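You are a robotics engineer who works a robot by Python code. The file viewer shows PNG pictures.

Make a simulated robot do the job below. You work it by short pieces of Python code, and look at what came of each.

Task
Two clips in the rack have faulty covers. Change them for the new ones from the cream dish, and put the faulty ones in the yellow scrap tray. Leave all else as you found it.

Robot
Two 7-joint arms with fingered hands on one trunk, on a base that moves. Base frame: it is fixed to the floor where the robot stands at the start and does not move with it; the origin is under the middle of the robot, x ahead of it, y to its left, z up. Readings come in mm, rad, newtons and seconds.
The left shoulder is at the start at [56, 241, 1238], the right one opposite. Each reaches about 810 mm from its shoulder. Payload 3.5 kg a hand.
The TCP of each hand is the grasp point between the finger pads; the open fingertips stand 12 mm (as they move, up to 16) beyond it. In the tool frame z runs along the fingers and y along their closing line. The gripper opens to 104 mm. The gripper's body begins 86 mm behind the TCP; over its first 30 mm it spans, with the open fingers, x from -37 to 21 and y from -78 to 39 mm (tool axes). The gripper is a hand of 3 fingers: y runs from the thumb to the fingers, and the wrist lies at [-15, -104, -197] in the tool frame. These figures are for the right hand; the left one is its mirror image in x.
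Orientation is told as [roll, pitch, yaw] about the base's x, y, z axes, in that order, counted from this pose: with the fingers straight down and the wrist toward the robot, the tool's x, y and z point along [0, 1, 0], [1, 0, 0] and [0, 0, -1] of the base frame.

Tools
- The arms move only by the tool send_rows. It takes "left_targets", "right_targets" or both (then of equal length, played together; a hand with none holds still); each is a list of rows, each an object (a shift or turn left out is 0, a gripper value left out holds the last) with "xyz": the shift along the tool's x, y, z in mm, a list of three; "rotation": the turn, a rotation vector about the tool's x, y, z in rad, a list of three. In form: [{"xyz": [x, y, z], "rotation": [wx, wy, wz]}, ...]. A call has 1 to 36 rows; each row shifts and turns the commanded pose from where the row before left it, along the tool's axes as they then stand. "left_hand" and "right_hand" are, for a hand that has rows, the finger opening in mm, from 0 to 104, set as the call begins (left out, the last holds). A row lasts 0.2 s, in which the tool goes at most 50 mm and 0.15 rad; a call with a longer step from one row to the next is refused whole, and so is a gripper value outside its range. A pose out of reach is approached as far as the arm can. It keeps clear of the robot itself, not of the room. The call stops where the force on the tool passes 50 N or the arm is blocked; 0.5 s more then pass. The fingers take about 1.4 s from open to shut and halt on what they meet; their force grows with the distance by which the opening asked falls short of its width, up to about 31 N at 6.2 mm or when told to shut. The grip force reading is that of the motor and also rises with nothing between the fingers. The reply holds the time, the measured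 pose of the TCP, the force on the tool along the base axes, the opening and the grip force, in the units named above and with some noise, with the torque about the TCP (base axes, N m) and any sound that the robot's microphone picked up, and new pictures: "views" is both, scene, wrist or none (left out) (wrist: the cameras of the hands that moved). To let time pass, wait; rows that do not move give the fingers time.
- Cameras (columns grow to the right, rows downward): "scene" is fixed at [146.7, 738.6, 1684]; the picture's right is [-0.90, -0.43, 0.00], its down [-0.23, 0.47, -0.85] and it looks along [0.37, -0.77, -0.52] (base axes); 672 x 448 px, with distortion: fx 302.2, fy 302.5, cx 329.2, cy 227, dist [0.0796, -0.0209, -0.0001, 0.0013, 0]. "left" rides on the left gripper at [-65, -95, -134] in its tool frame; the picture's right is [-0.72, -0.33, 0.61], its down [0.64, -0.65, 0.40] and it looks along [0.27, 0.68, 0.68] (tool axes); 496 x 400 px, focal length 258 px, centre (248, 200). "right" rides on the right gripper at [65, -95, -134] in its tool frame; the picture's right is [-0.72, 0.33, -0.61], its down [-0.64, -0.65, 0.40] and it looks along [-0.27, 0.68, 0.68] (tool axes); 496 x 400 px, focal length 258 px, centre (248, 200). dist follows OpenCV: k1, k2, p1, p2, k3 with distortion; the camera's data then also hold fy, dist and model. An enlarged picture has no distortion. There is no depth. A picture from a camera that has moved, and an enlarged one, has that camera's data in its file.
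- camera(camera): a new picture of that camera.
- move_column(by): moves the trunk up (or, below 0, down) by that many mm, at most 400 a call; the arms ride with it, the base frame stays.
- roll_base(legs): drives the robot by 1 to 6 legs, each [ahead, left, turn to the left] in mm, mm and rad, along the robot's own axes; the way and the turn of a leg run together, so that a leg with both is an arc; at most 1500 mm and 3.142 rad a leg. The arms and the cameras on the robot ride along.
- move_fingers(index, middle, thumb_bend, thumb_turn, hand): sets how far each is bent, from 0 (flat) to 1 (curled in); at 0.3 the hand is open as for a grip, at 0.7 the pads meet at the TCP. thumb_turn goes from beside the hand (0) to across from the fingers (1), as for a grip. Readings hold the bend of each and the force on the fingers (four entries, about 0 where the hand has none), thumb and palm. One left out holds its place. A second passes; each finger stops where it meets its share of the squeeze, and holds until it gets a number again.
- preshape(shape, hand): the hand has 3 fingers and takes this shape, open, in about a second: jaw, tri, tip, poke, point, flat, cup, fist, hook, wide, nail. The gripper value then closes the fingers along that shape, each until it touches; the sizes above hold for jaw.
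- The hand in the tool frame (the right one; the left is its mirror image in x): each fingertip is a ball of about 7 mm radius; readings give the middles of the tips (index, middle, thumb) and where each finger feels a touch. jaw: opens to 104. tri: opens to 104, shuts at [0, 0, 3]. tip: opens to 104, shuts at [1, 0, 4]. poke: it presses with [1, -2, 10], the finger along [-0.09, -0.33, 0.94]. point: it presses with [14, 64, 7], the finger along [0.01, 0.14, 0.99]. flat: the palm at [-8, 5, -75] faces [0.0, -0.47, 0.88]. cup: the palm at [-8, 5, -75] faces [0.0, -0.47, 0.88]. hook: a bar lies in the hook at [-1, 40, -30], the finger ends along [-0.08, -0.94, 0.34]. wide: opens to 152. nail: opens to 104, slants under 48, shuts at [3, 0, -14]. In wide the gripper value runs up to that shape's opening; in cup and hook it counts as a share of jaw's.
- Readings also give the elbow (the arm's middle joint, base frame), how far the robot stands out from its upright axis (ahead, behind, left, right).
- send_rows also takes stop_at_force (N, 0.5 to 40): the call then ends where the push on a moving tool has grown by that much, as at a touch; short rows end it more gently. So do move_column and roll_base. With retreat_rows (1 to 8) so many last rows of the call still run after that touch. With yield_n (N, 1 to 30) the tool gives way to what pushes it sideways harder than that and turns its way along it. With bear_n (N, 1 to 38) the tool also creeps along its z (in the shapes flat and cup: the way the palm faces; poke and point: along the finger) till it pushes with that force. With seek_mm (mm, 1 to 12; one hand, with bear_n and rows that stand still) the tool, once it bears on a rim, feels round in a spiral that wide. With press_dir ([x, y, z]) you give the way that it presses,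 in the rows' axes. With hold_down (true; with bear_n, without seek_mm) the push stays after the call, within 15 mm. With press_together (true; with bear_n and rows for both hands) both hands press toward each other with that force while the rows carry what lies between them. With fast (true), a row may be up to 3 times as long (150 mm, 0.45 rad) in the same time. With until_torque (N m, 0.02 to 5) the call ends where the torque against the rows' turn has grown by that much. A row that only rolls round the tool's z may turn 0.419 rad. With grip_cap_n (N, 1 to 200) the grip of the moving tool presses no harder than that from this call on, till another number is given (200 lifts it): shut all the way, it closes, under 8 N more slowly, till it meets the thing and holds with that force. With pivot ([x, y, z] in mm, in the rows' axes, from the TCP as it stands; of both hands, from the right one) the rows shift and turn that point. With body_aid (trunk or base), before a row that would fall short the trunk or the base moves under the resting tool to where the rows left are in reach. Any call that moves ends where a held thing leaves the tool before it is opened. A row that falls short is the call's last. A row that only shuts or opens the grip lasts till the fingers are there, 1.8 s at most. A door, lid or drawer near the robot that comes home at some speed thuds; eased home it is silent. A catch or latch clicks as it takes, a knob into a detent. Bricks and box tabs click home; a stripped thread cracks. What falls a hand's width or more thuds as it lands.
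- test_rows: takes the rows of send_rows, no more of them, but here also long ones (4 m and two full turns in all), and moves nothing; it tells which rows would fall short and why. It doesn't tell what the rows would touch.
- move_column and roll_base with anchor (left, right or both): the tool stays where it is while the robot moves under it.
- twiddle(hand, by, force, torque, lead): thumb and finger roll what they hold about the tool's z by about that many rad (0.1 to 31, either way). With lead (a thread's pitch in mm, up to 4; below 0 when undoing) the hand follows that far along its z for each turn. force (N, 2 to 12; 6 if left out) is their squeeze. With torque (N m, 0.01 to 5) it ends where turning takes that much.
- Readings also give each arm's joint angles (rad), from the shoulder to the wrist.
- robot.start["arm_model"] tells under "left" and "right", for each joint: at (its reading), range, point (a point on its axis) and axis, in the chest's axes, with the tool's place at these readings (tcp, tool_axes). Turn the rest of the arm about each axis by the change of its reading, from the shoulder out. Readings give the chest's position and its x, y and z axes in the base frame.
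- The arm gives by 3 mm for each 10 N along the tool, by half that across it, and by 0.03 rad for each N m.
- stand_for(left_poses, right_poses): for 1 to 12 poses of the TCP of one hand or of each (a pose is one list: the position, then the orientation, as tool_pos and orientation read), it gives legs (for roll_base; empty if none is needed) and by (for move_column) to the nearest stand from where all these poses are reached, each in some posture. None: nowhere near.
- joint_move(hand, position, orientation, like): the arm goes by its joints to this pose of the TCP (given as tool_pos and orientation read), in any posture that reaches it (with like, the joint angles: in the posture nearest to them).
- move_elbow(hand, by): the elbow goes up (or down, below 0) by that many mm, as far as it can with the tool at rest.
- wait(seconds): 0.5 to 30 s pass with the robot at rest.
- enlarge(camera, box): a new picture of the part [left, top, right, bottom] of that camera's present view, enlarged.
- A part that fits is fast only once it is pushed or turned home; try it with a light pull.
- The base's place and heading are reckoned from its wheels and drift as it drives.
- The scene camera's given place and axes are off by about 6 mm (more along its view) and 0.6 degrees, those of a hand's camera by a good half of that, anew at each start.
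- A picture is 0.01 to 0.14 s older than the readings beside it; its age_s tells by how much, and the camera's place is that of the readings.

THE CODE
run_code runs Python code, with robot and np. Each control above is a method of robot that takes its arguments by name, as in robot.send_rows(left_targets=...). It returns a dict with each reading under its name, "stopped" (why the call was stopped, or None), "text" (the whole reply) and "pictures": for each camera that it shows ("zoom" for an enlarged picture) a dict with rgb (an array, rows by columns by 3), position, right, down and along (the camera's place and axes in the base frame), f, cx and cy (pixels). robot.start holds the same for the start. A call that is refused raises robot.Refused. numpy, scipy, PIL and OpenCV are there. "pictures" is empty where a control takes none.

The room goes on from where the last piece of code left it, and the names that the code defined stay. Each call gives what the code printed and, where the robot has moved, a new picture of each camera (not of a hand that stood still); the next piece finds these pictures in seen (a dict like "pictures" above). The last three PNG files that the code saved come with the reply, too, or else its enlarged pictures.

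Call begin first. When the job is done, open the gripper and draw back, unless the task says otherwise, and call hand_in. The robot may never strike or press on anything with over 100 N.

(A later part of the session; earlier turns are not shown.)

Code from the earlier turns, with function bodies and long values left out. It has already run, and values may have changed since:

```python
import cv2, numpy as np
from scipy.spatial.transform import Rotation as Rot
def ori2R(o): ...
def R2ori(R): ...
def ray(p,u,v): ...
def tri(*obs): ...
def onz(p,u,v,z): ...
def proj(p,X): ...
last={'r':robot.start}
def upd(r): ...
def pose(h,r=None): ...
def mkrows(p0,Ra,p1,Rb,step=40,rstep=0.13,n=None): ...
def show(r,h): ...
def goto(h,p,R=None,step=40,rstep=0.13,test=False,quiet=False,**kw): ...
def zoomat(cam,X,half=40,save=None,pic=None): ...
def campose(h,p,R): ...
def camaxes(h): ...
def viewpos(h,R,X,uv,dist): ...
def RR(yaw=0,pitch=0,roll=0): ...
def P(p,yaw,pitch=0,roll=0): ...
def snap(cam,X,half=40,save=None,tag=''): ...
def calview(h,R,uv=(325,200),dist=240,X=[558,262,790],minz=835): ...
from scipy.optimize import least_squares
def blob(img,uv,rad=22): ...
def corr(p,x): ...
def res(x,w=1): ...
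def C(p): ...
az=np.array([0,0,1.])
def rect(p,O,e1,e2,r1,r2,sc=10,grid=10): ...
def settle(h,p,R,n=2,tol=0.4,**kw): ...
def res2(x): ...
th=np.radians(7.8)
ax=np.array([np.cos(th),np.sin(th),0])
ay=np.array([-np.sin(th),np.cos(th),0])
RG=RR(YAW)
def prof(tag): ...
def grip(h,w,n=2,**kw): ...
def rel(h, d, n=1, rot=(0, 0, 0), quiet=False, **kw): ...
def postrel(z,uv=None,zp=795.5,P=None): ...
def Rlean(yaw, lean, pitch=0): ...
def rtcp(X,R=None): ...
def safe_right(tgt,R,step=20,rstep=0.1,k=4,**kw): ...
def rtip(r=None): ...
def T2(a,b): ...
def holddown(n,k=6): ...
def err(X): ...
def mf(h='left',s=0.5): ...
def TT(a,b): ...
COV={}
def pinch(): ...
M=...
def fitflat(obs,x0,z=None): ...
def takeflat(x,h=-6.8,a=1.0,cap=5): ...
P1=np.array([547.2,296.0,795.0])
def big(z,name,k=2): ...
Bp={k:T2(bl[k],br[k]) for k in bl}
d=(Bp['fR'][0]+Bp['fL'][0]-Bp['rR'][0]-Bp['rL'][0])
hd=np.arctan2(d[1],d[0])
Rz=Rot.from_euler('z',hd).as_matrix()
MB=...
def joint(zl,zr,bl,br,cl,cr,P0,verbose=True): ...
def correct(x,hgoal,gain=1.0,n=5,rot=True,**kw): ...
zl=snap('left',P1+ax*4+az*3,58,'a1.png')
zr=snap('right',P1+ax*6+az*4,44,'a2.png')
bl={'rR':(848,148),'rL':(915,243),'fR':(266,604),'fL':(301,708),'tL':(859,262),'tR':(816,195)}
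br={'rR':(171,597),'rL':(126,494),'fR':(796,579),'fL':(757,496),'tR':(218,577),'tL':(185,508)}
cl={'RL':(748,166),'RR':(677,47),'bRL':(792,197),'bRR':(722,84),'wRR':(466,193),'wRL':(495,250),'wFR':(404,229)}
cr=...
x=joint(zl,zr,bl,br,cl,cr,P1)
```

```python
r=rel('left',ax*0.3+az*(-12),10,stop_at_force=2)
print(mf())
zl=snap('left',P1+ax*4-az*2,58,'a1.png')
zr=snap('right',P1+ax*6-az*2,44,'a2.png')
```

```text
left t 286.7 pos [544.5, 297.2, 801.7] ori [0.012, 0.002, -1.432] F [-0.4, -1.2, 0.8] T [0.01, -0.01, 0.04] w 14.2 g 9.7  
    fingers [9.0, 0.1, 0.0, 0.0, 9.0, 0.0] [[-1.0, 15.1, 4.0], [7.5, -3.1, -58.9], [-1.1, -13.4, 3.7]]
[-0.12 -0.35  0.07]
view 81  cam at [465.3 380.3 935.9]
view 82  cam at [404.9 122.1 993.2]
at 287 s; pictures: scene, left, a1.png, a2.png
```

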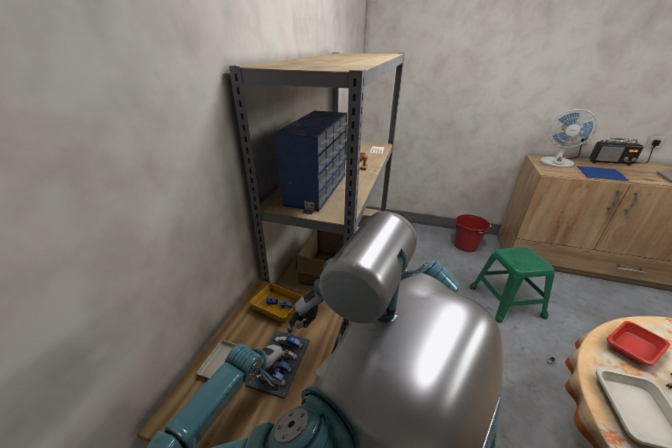

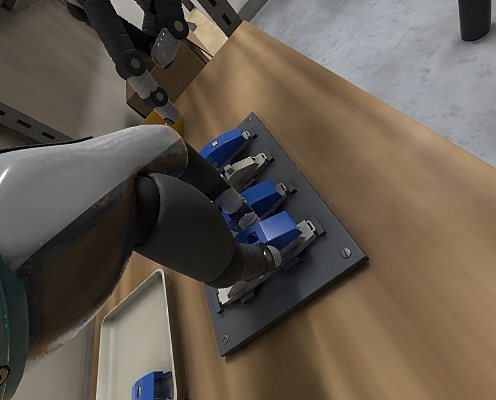

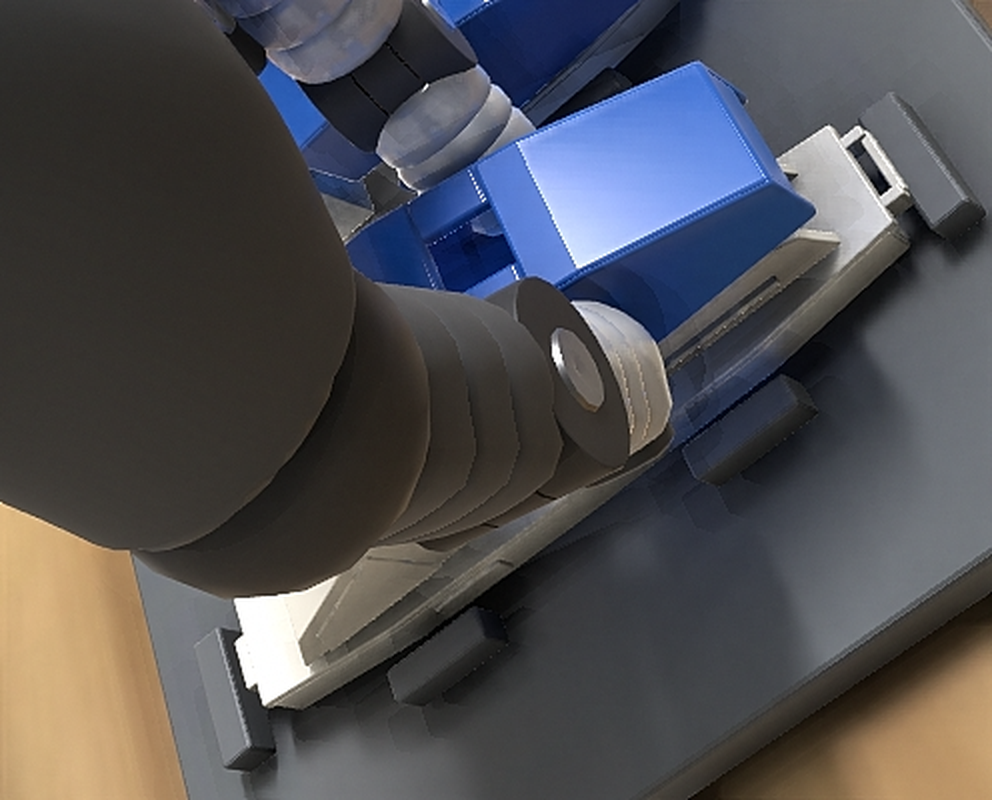

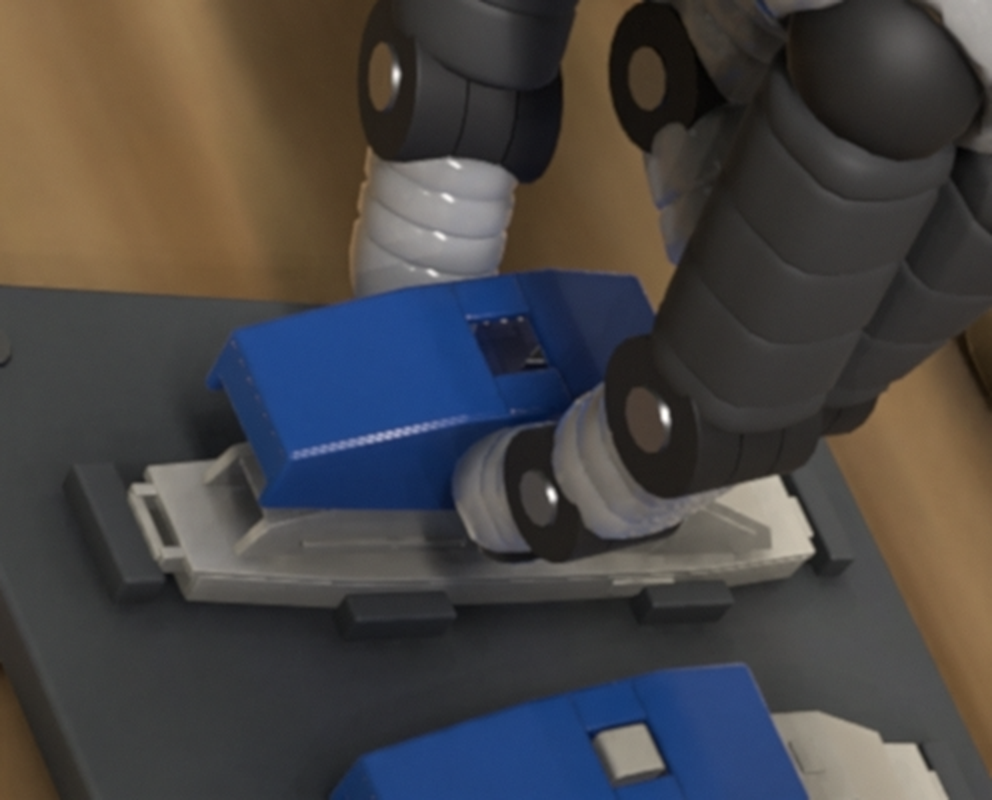

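```python
bl={'rR':(828,124),'rL':(894,221),'fR':(233,599),'fL':(270,707),'tL':(839,238)}
br={'rR':(190,570),'rL':(145,467),'fR':(815,552),'fL':(778,477),'tR':(237,551),'tL':(204,481)}
cl={'RL':(770,181),'RR':(699,61),'bRL':(816,212),'bRR':(746,98),'wRR':(489,207),'wRL':(517,264),'wFR':(427,243)}
cr={'RL':(237,331),'RR':(291,457),'bRL':(206,385),'bRR':(259,504),'FL':(637,277),'wRL':(468,320),'wFL':(527,315),'wFR':(553,370),'wRR':(495,376)}
x=joint(zl,zr,bl,br,cl,cr,P1)
```

```text
body [545.53 292.98 792.99] 7.88 | cover rel [ 0.21  0.4  12.01] rot deg [ 0.35 -0.16 -0.3 ] | camoff [-0.87  0.9  -2.76] rms px 2.1 sd [0.12 0.11 0.16] [0.56 0.3  0.32]
[ 4. -0.  2. -0.  2.  0. -7. -1. -1.  2. -3.  1. -2.  4. -1.  0. -1. -1.  3. -3.  0. -1.  2. -1.  2.  2.  0.  1.  3.  1. -0. -7. -1.  2. -1.  1.  0.
  0.  2. -2.  1. -2.  2.  1. -2. -0. -1.  1. -1. -0. -1. -0. -3.  1.]
at 287 s; pictures: none, as the robot has not moved
```

```python
def snd(r):
    return [l for l in r['text'].split('\n') if any(w in l.lower() for w in ['sound','click','thud','heard','crack'])]
r=rel('left',az*(-13),13,stop_at_force=3)
print(mf(),last['r']['left_tool_pos'],last['r']['left_finger forces'])
zl=snap('left',P1+ax*4-az*4,58,'a1.png')
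zr=snap('right',P1+ax*6-az*4,44,'a2.png')
```

```text
left t 290.1 pos [545.1, 296.2, 789.7] ori [0.012, 0.002, -1.432] F [0.2, 0.6, 0.8] T [0.0, -0.01, 0.01] w 14.3 g 9.5  
    fingers [9.0, 0.0, 0.0, 0.1, 9.1, 0.1] [[-1.0, 15.1, 4.0], [7.5, -3.1, -58.9], [-0.3, -13.3, 4.0]]
[0.   0.38 1.38] [545.1, 296.3, 789.7] [9.1, 0.0, 0.1, 0.0, 9.3, 0.0]
view 83  cam at [465.6 381.5 922.2]
view 84  cam at [404.9 122.1 993.1]
at 291 s; pictures: scene, left, a1.png, a2.png
```

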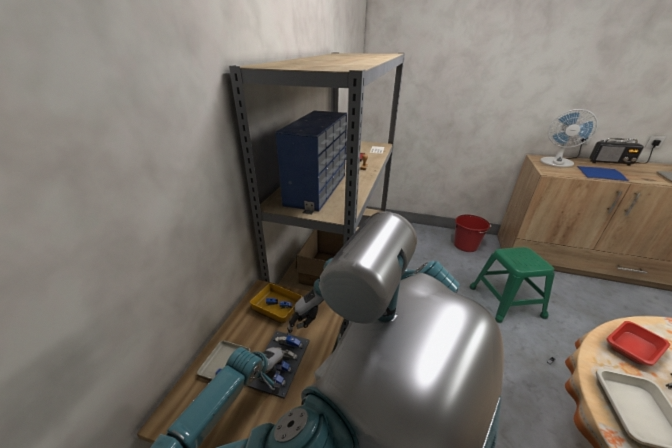

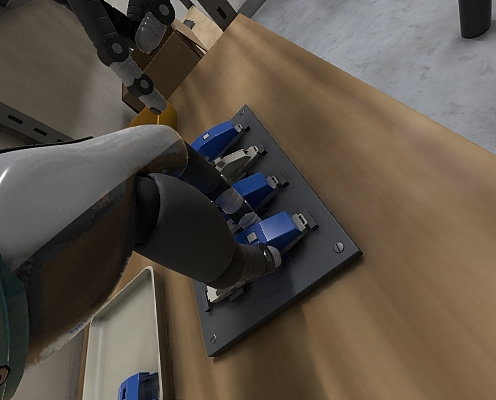

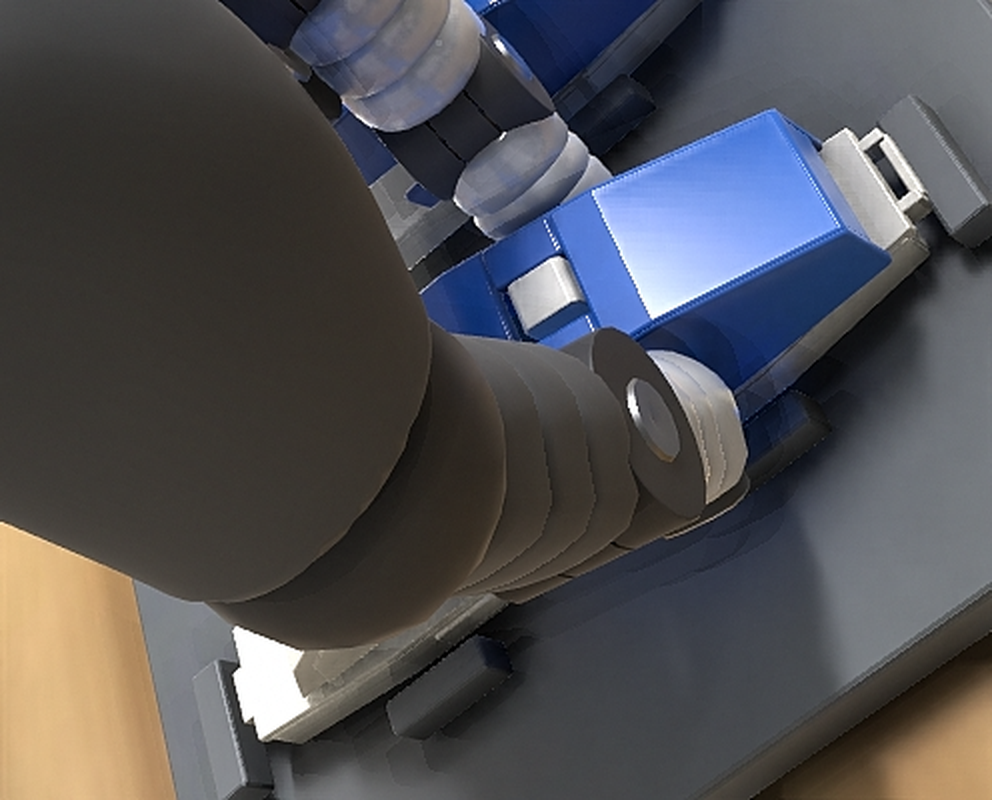

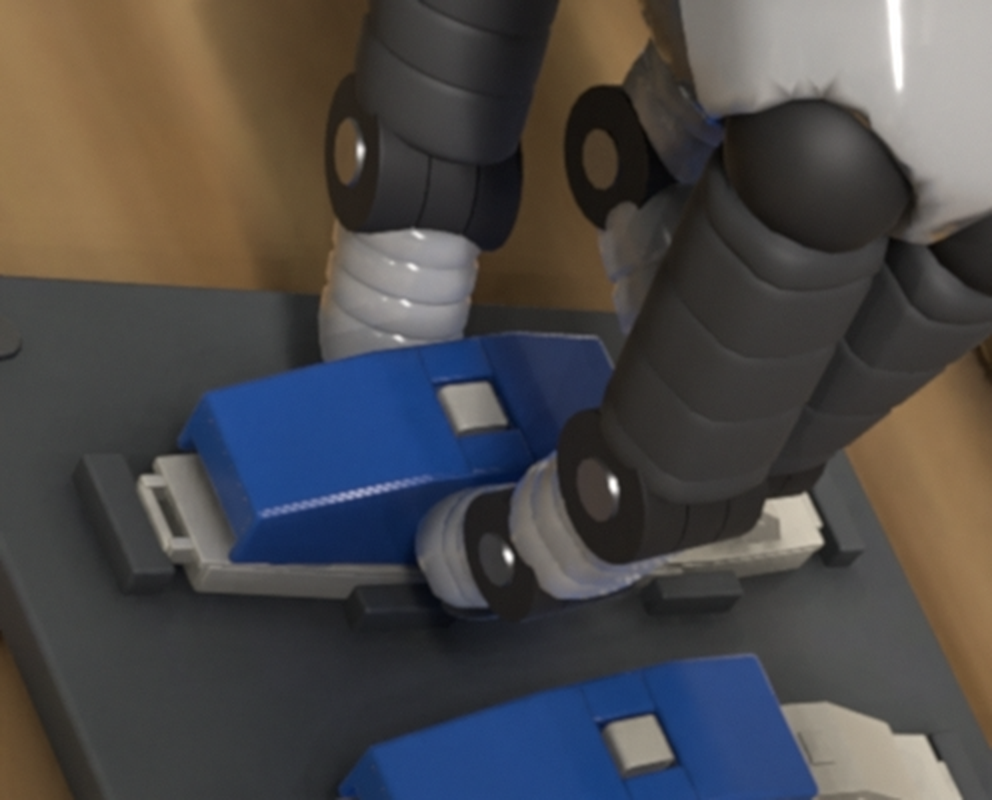

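```python
r=grip('left',0,3,grip_cap_n=18);print(snd(r))
for i in range(8):
    r=rel('left',[0,0,-1.0],1,quiet=True,stop_at_force=8);s1=snd(r)
    f=mf();r=last['r'];print(r['left_tool_pos'],f,r['left_finger forces'],r['left_fingertips'][0],r['left_fingertips'][2],s1,snd(r))
    if f[2]>12: break
zl=snap('left',P1+ax*4-az*4,58,'a1.png')
zr=snap('right',P1+ax*6-az*4,44,'a2.png')
```

```text
[]
[543.3, 296.0, 789.3] [0.01 0.49 4.34] [16.0, 0.0, 0.0, 0.0, 17.4, 0.1] [-1.7, 13.9, 4.1] [-0.3, -13.0, 3.4] ['heard: snap'] []
[545.2, 296.7, 790.4] [0.82 1.42 4.62] [16.4, 0.0, 0.0, 0.0, 17.8, 0.0] [-4.3, 13.4, 3.5] [-1.1, -13.3, 3.1] [] []
[545.6, 296.6, 790.2] [0.66 1.73 6.63] [16.8, 0.0, 0.0, 0.1, 18.0, 0.0] [-4.3, 13.4, 3.5] [-2.6, -12.4, 3.6] [] []
[545.4, 296.3, 789.9] [0.5  2.19 8.6 ] [16.9, 0.0, 0.0, 0.1, 19.2, 0.0] [-4.3, 13.4, 3.5] [-2.6, -12.4, 3.6] [] []
[545.6, 294.6, 788.0] [0.49 1.94 8.25] [17.2, 0.1, 0.0, 0.1, 18.6, 0.1] [-4.3, 13.4, 3.5] [-2.5, -13.2, 3.4] [] []
[545.8, 294.6, 787.7] [ 1.    1.09 10.09] [17.8, 0.0, 0.1, 0.1, 18.2, 0.1] [-4.3, 13.4, 3.5] [-4.4, -12.7, 2.3] [] []
[545.0, 295.7, 786.8] [ 1.71  1.63 12.19] [17.9, 0.1, 0.1, 0.0, 18.8, 0.0] [-4.3, 13.4, 3.5] [-4.4, -12.7, 2.3] [] []
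view 85  cam at [466.  379.9 920.7]
view 86  cam at [404.5 122.2 993.3]
at 298 s; pictures: scene, a1.png, a2.png
```

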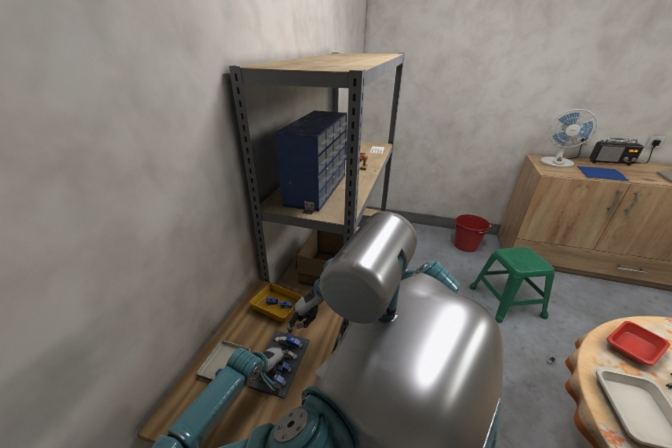

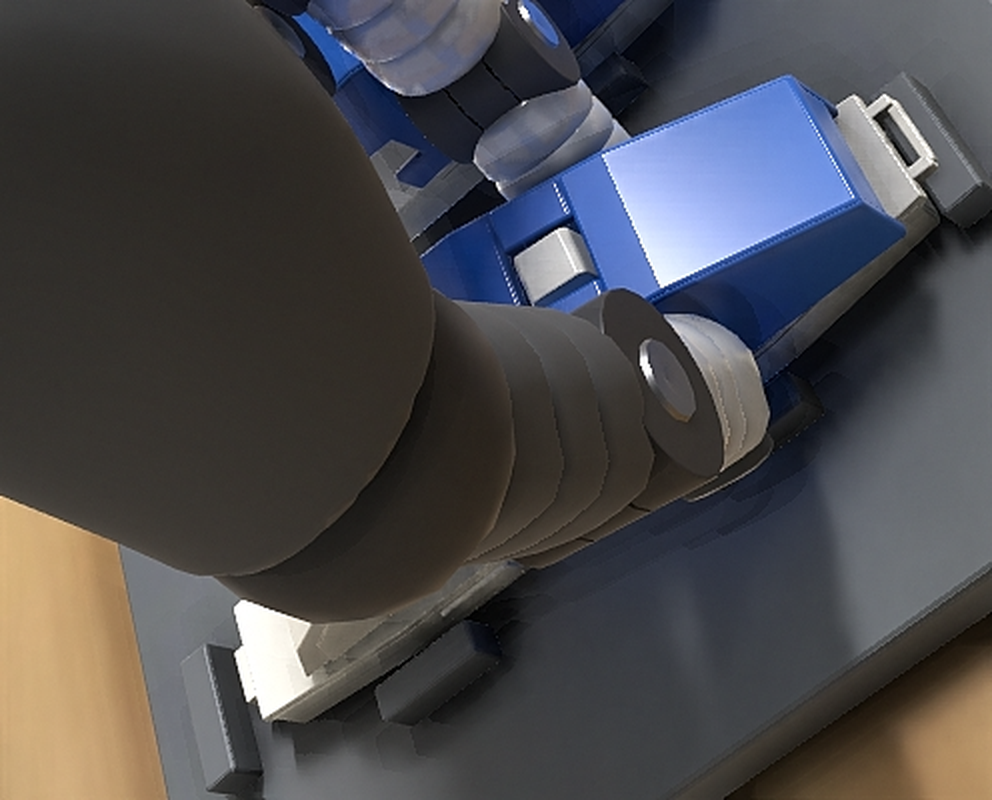

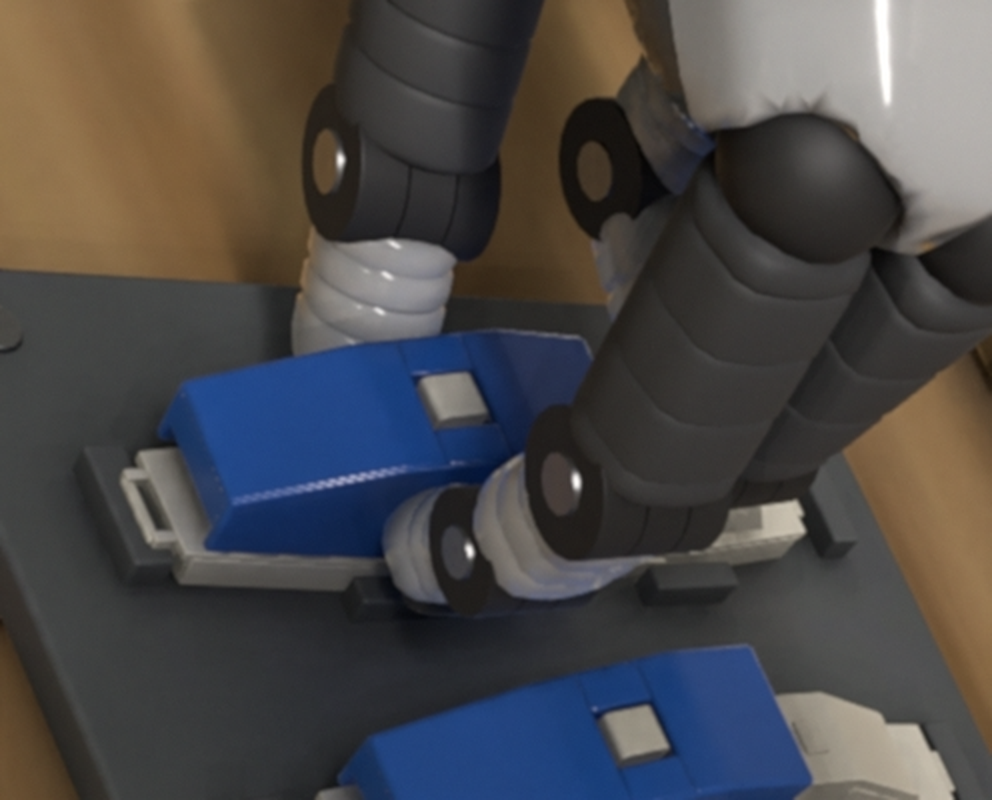

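```python
r=rel('left',[0,0,5.5],4)
r=grip('left',0,3,grip_cap_n=7);print(mf(),last['r']['left_fingertips'],last['r']['left_tool_pos'])
r=rel('left',[0,0,3.5],3);print(mf(),snd(r))
zl=snap('left',P1+ax*4-az*4,58,'a1.png')
zr=snap('right',P1+ax*6-az*4,44,'a2.png')
```

```text
left t 299.3 pos [546.7, 296.2, 787.9] ori [0.014, -0.004, -1.432] F [2.7, -0.6, 2.2] T [0.0, 0.0, -0.03] w 14.4 g 18.1  
    fingers [17.4, 0.0, 0.0, 0.0, 16.5, 0.1] [[-4.3, 13.4, 3.5], [7.5, -3.1, -58.9], [-4.4, -12.7, 2.3]]
[-1.11 -0.87  2.56] [[-0.6, 16.2, 4.3], [7.5, -3.1, -58.9], [-1.8, -12.7, 3.2]] [544.2, 297.2, 788.3]
left t 301.5 pos [544.5, 298.0, 790.4] ori [0.014, 0.001, -1.434] F [-0.2, -0.5, -0.6] T [-0.04, 0.0, -0.05] w 12.7 g 6.9  
    fingers [6.6, 0.0, 0.1, 0.0, 6.0, 0.1] [[-0.6, 16.2, 4.3], [7.5, -3.1, -58.9], [-0.9, -12.9, 2.8]]
[ 0.14 -0.52 -0.11] []
view 87  cam at [464.3 382.  924.3]
view 88  cam at [404.9 122.  993.2]
at 302 s; pictures: scene, left, a1.png, a2.png
```

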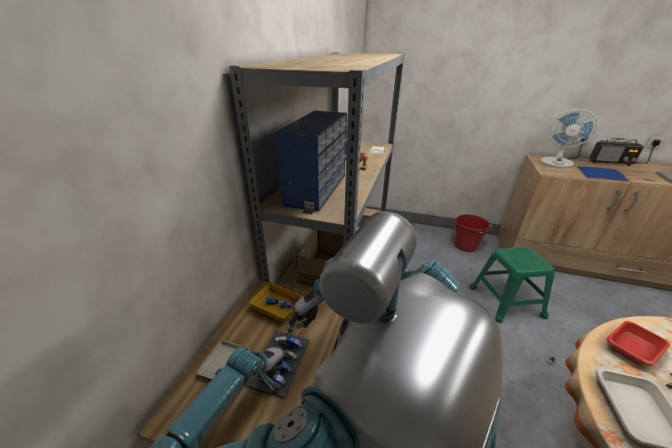

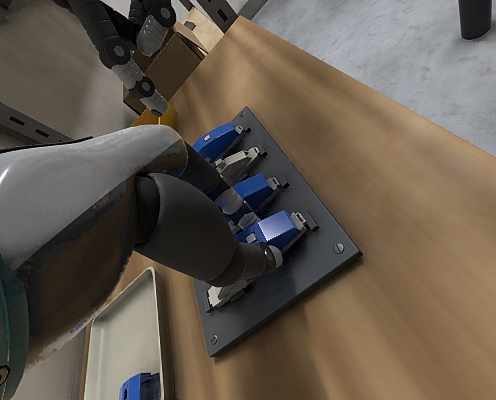

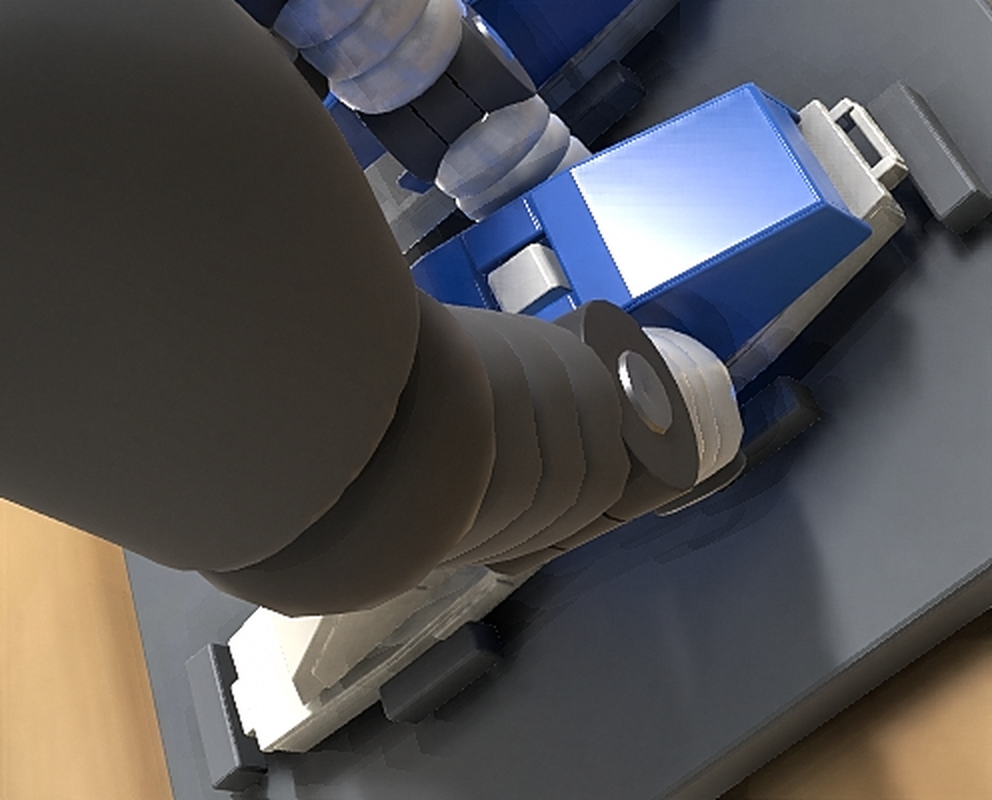

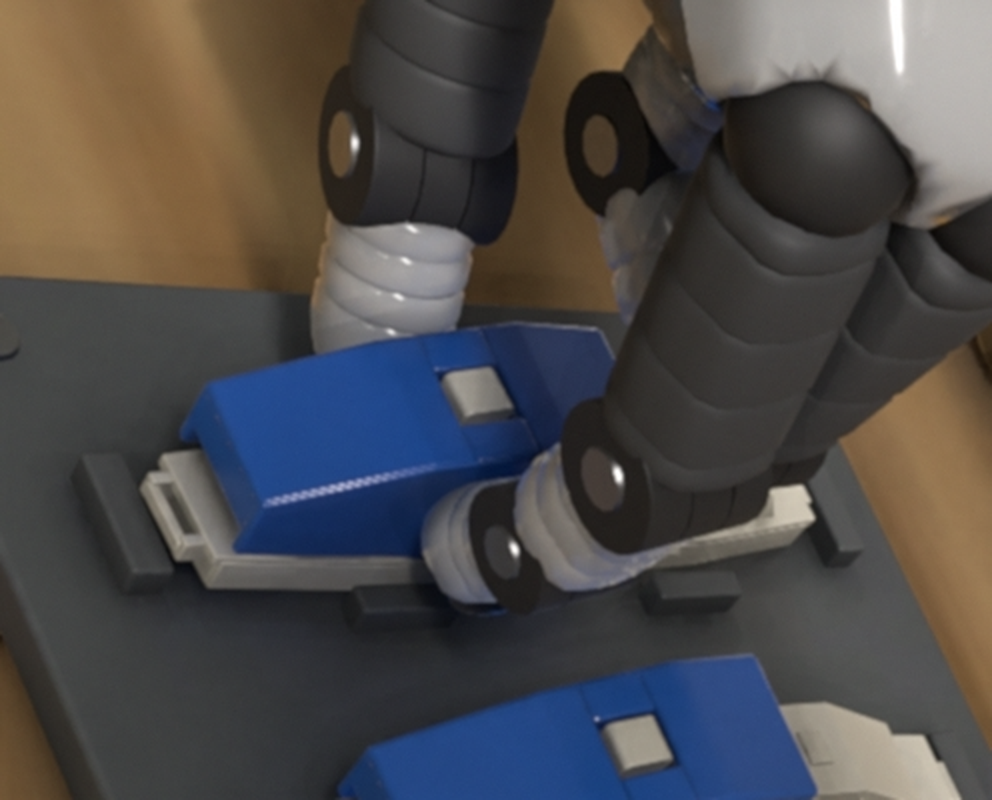

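```python
r=rel('left',-ay*0.5,1,rot=(0,0,-0.02))
r=rel('left',[0,0,-5],8,stop_at_force=2)
print(mf())
r=grip('left',25,4);show(r,'left')
r=rel('left',[0,0,25],5,stop_at_force=3)
r=goto('left',P1+ax*50+ay*45+az*55,RG,step=20)
zl=snap('left',P1+ax*12-ay*15-az*8,58,'a1.png')
zr=snap('right',P1+ax*12-ay*15-az*8,48,'a2.png')
```

```text
left t 302.6 pos [544.2, 297.0, 791.6] ori [0.014, -0.003, -1.453] F [0.4, -0.8, -0.1] T [0.02, -0.01, -0.03] w 13.2 g 6.8  
    fingers [6.7, 0.0, 0.0, 0.0, 6.4, 0.1] [[-0.6, 16.2, 4.3], [7.5, -3.1, -58.9], [-0.9, -12.9, 2.8]]
left t 304.7 pos [544.9, 295.9, 788.0] ori [0.012, -0.001, -1.453] F [0.3, 0.0, 0.8] T [0.02, 0.01, 0.02] w 14.3 g 6.7 STOP stopped in row 8 (left hand): the force on the tool changed by as much as was asked; the commanded pose now lies on the row's line, as far along as the tool got
    fingers [6.8, 0.1, 0.0, 0.1, 6.8, 0.0] [[0.0, 15.4, 4.2], [7.5, -3.1, -58.9], [-0.9, -12.9, 2.8]]
[0.06 0.   0.62]
left t 307.1 pos [545.0, 295.8, 787.8] ori [0.01, -0.001, -1.452] F [-0.2, -0.3, -0.5] T [0.0, 0.01, -0.03] w 23.9 g 0.1  
left t 308.5 pos [544.3, 296.0, 814.3] ori [0.015, -0.003, -1.448] F [1.0, 0.7, -0.1] T [-0.01, 0.0, 0.01] w 23.9 g 0.0  
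    fingers [0.1, 0.0, 0.0, 0.0, 0.0, 0.0] [[0.0, 20.3, 2.9], [9.4, -3.8, -47.6], [0.3, -21.0, 2.5]]
left t 309.7 pos [591.2, 345.5, 849.2] ori [-0.007, -0.002, -1.446] F [0.1, -0.8, -0.5] T [-0.03, 0.02, 0.02] w 23.9 g 0.0  
view 89  cam at [514.9 432.9 983. ]
view 90  cam at [404.9 122.1 993.1]
at 310 s; pictures: scene, left, a1.png, a2.png
```

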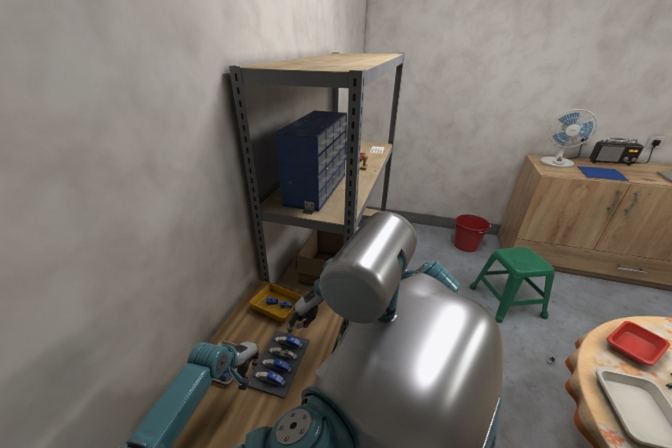

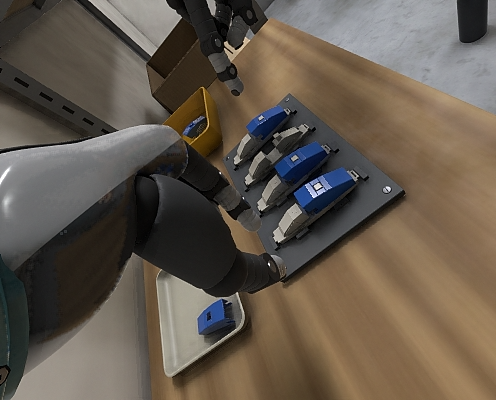

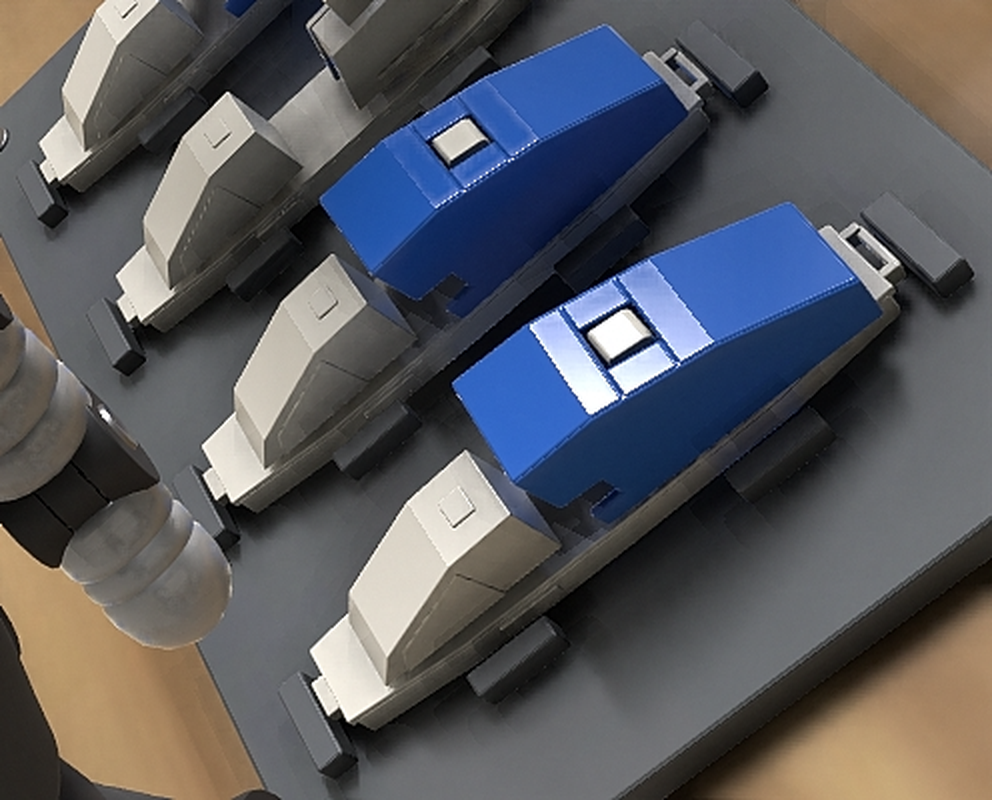

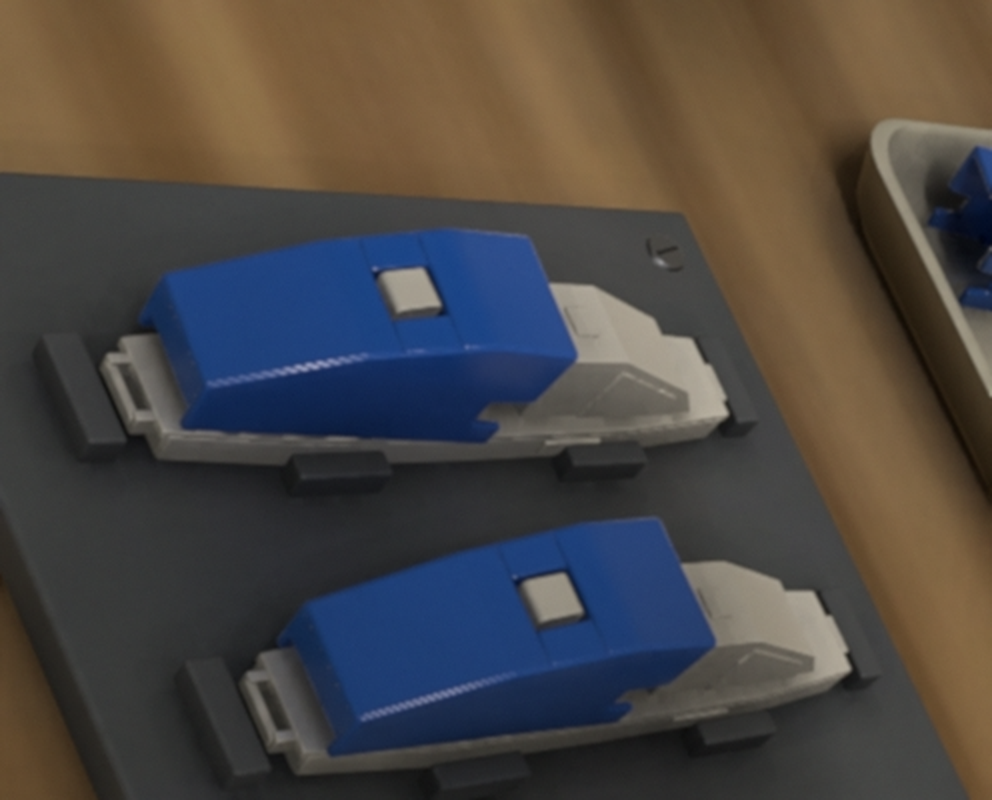

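```python
wB,hB=COV['B'];yB=hB-np.pi-np.pi/2
RB=RR(yB)
r=goto('left',wB+az*65,RB,step=25)
r=goto('left',wB+az*20+np.array([-5,-1,0]),RB,step=10,stop_at_force=2.5)
upd(robot.wait(seconds=0.5));print(last['r']['left_fingertips'],pinch())
zl=snap('left',wB,50,'a1.png');print(proj(C(zl),wB)*2)
```

```text
left t 311.2 pos [702.9, 345.3, 849.0] ori [-0.002, 0.003, -1.584] F [0.2, 0.6, 0.0] T [0.01, 0.03, -0.02] w 23.9 g 0.1  
left t 313.4 pos [699.0, 344.3, 803.9] ori [0.0, 0.003, -1.582] F [-0.6, 0.6, 0.4] T [-0.01, -0.01, 0.0] w 23.9 g 0.1  
[[0.0, 20.3, 2.9], [9.4, -3.8, -47.6], [0.3, -21.0, 2.5]] [699.05 344.56 801.4 ]
view 91  cam at [634.4 439.9 938.6]
[510.68 340.11]
at 314 s; pictures: scene, left, a1.png
```

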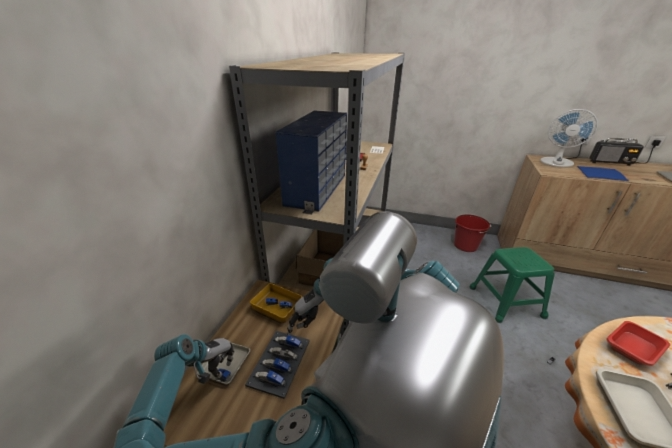

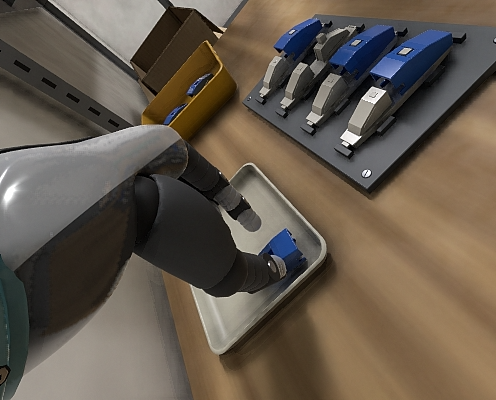

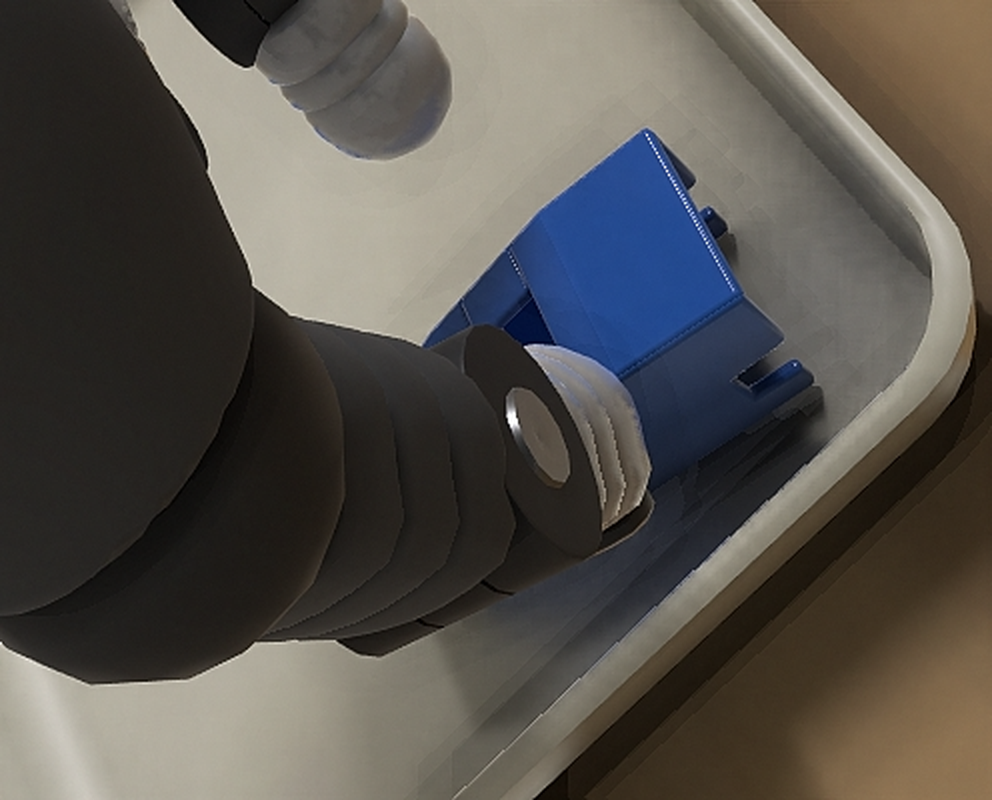

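```python
xb=fitflat([(C(zl),{'FL':(646,128),'FR':(741,295),'wFL':(531,291),'forkR':(815,378)})],np.r_[wB,hB],z=783.9)
r=grip('left',20.5,4);print(r['left_fingertips'],r['left_width'])
fw=np.array([np.cos(xb[3]),np.sin(xb[3]),0])
tg=xb[:3]+fw*4.0+np.array([0,-1.0,-5.5])
d=tg+az*14-pinch();r=rel('left',d,3,stop_at_force=1.5);print(pinch(),tg)
d=tg-pinch();r=rel('left',d*[0.6,0.6,1],14,stop_at_force=1.5);print(pinch(),tg,r.get('left_touch'))
print(mf(),last['r'].get('left_touch'))
zl=snap('left',wB,50,'a1.png')
```

```text
fit [702.84 345.89 783.9 ] 178.71080643185272 rms 1.6
[[0.2, 16.7, 4.0], [9.4, -3.8, -47.6], [-0.1, -18.2, 3.1]] 21.7
left t 316.1 pos [698.2, 343.8, 795.5] ori [0.0, 0.003, -1.582] F [-0.5, -0.4, 0.7] T [-0.01, -0.04, -0.02] w 22.2 g 0.1  
    fingers [0.0, 0.0, 0.0, 0.0, 0.0, 0.0] [[0.2, 16.7, 4.0], [9.4, -3.8, -47.6], [-0.1, -18.2, 3.1]]
[698.26 344.56 791.95] [698.85 344.98 778.4 ]
left t 319.4 pos [698.9, 344.4, 782.3] ori [0.0, 0.003, -1.582] F [0.0, -0.3, -0.2] T [-0.04, -0.01, 0.0] w 22.2 g 0.2  
    fingers [0.0, 0.0, 0.0, 0.0, 0.4, 0.1] [[0.2, 16.7, 4.0], [9.4, -3.8, -47.6], [-0.1, -18.2, 3.1]]
[698.96 345.16 778.75] [698.85 344.98 778.4 ] None
[-0.25 -0.21  0.28] None
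view 92  cam at [634.4 440.  916.6]
at 320 s; pictures: scene, left, a1.png
```

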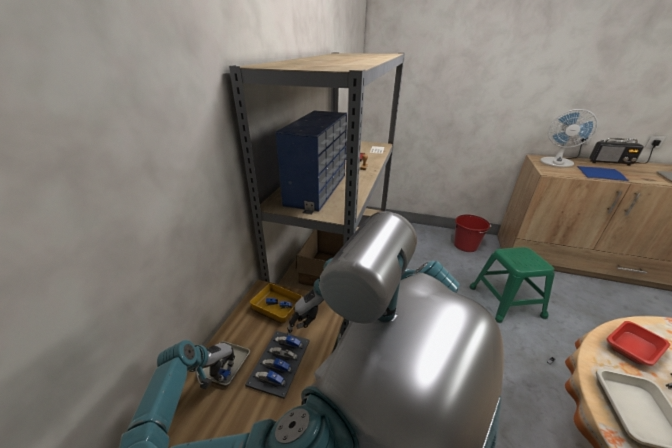

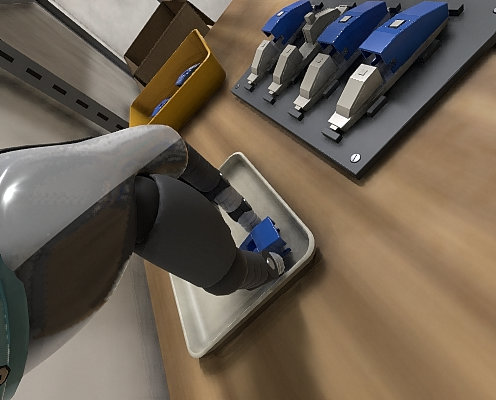

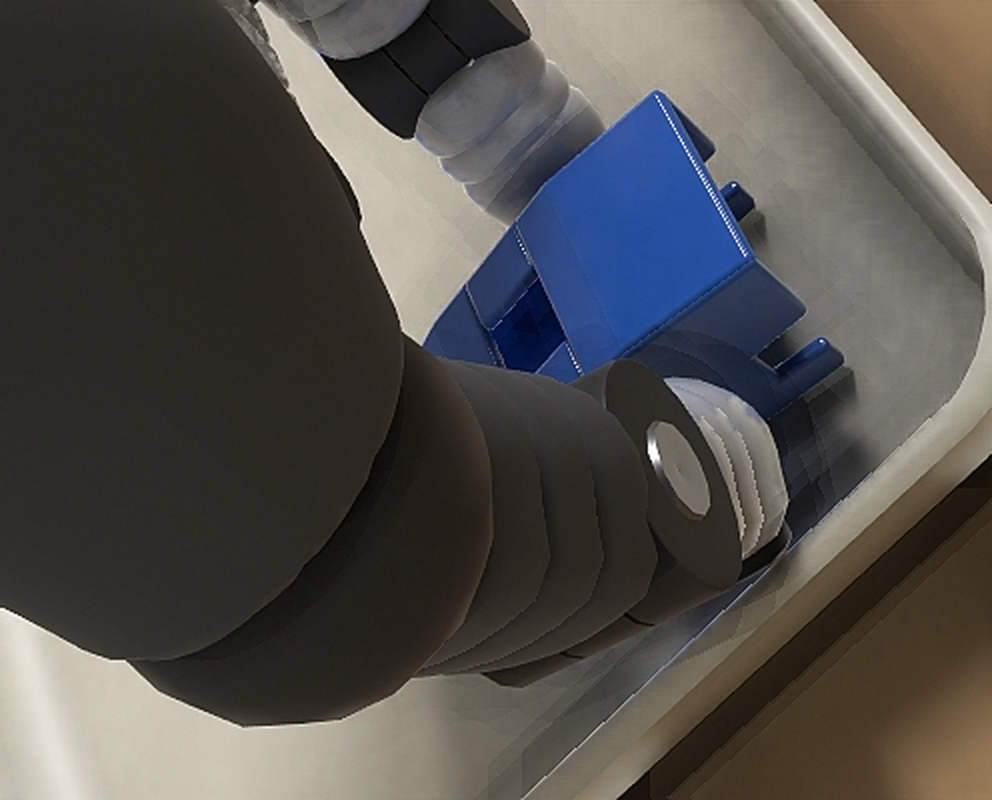

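```python
r=grip('left',0,4,grip_cap_n=5);show(r,'left');print(r['left_finger forces'],r.get('left_touch'),r.get('left_mean force'))
r=rel('left',[0,-1.5,20],5,stop_at_force=3)
r=rel('left',[0,0,40],3)
zl=snap('left',pose('left')[0],50,'a1.png')
```

```text
left t 321.3 pos [698.9, 344.4, 782.4] ori [0.0, 0.003, -1.582] F [0.3, -0.7, 0.5] T [0.02, -0.02, 0.01] w 15.8 g 4.5  
[4.2, 0.0, 0.0, 0.0, 4.4, 0.1] [[-0.7, 11.4, 4.3], None, [-0.1, -7.8, 3.0]] [0.06, -0.42, 0.48]
left t 322.8 pos [697.9, 343.0, 801.4] ori [0.0, 0.003, -1.582] F [0.0, 0.2, 0.0] T [0.0, 0.03, -0.01] w 14.2 g 4.9  
    fingers [4.3, 0.1, 0.0, 0.0, 4.2, 0.1] [[0.4, 15.9, 3.7], [9.0, -1.3, -56.6], [-0.2, -14.8, 3.7]]
left t 323.7 pos [696.8, 344.1, 842.1] ori [0.0, 0.003, -1.582] F [0.3, -0.3, -0.4] T [-0.02, 0.0, 0.01] w 14.2 g 4.7  
    fingers [4.2, 0.1, 0.1, 0.1, 4.2, 0.0] [[0.4, 15.9, 3.7], [9.0, -1.3, -56.6], [-0.2, -14.8, 3.7]]
view 93  cam at [632.9 438.7 975.7]
at 324 s; pictures: scene, left, a1.png
```

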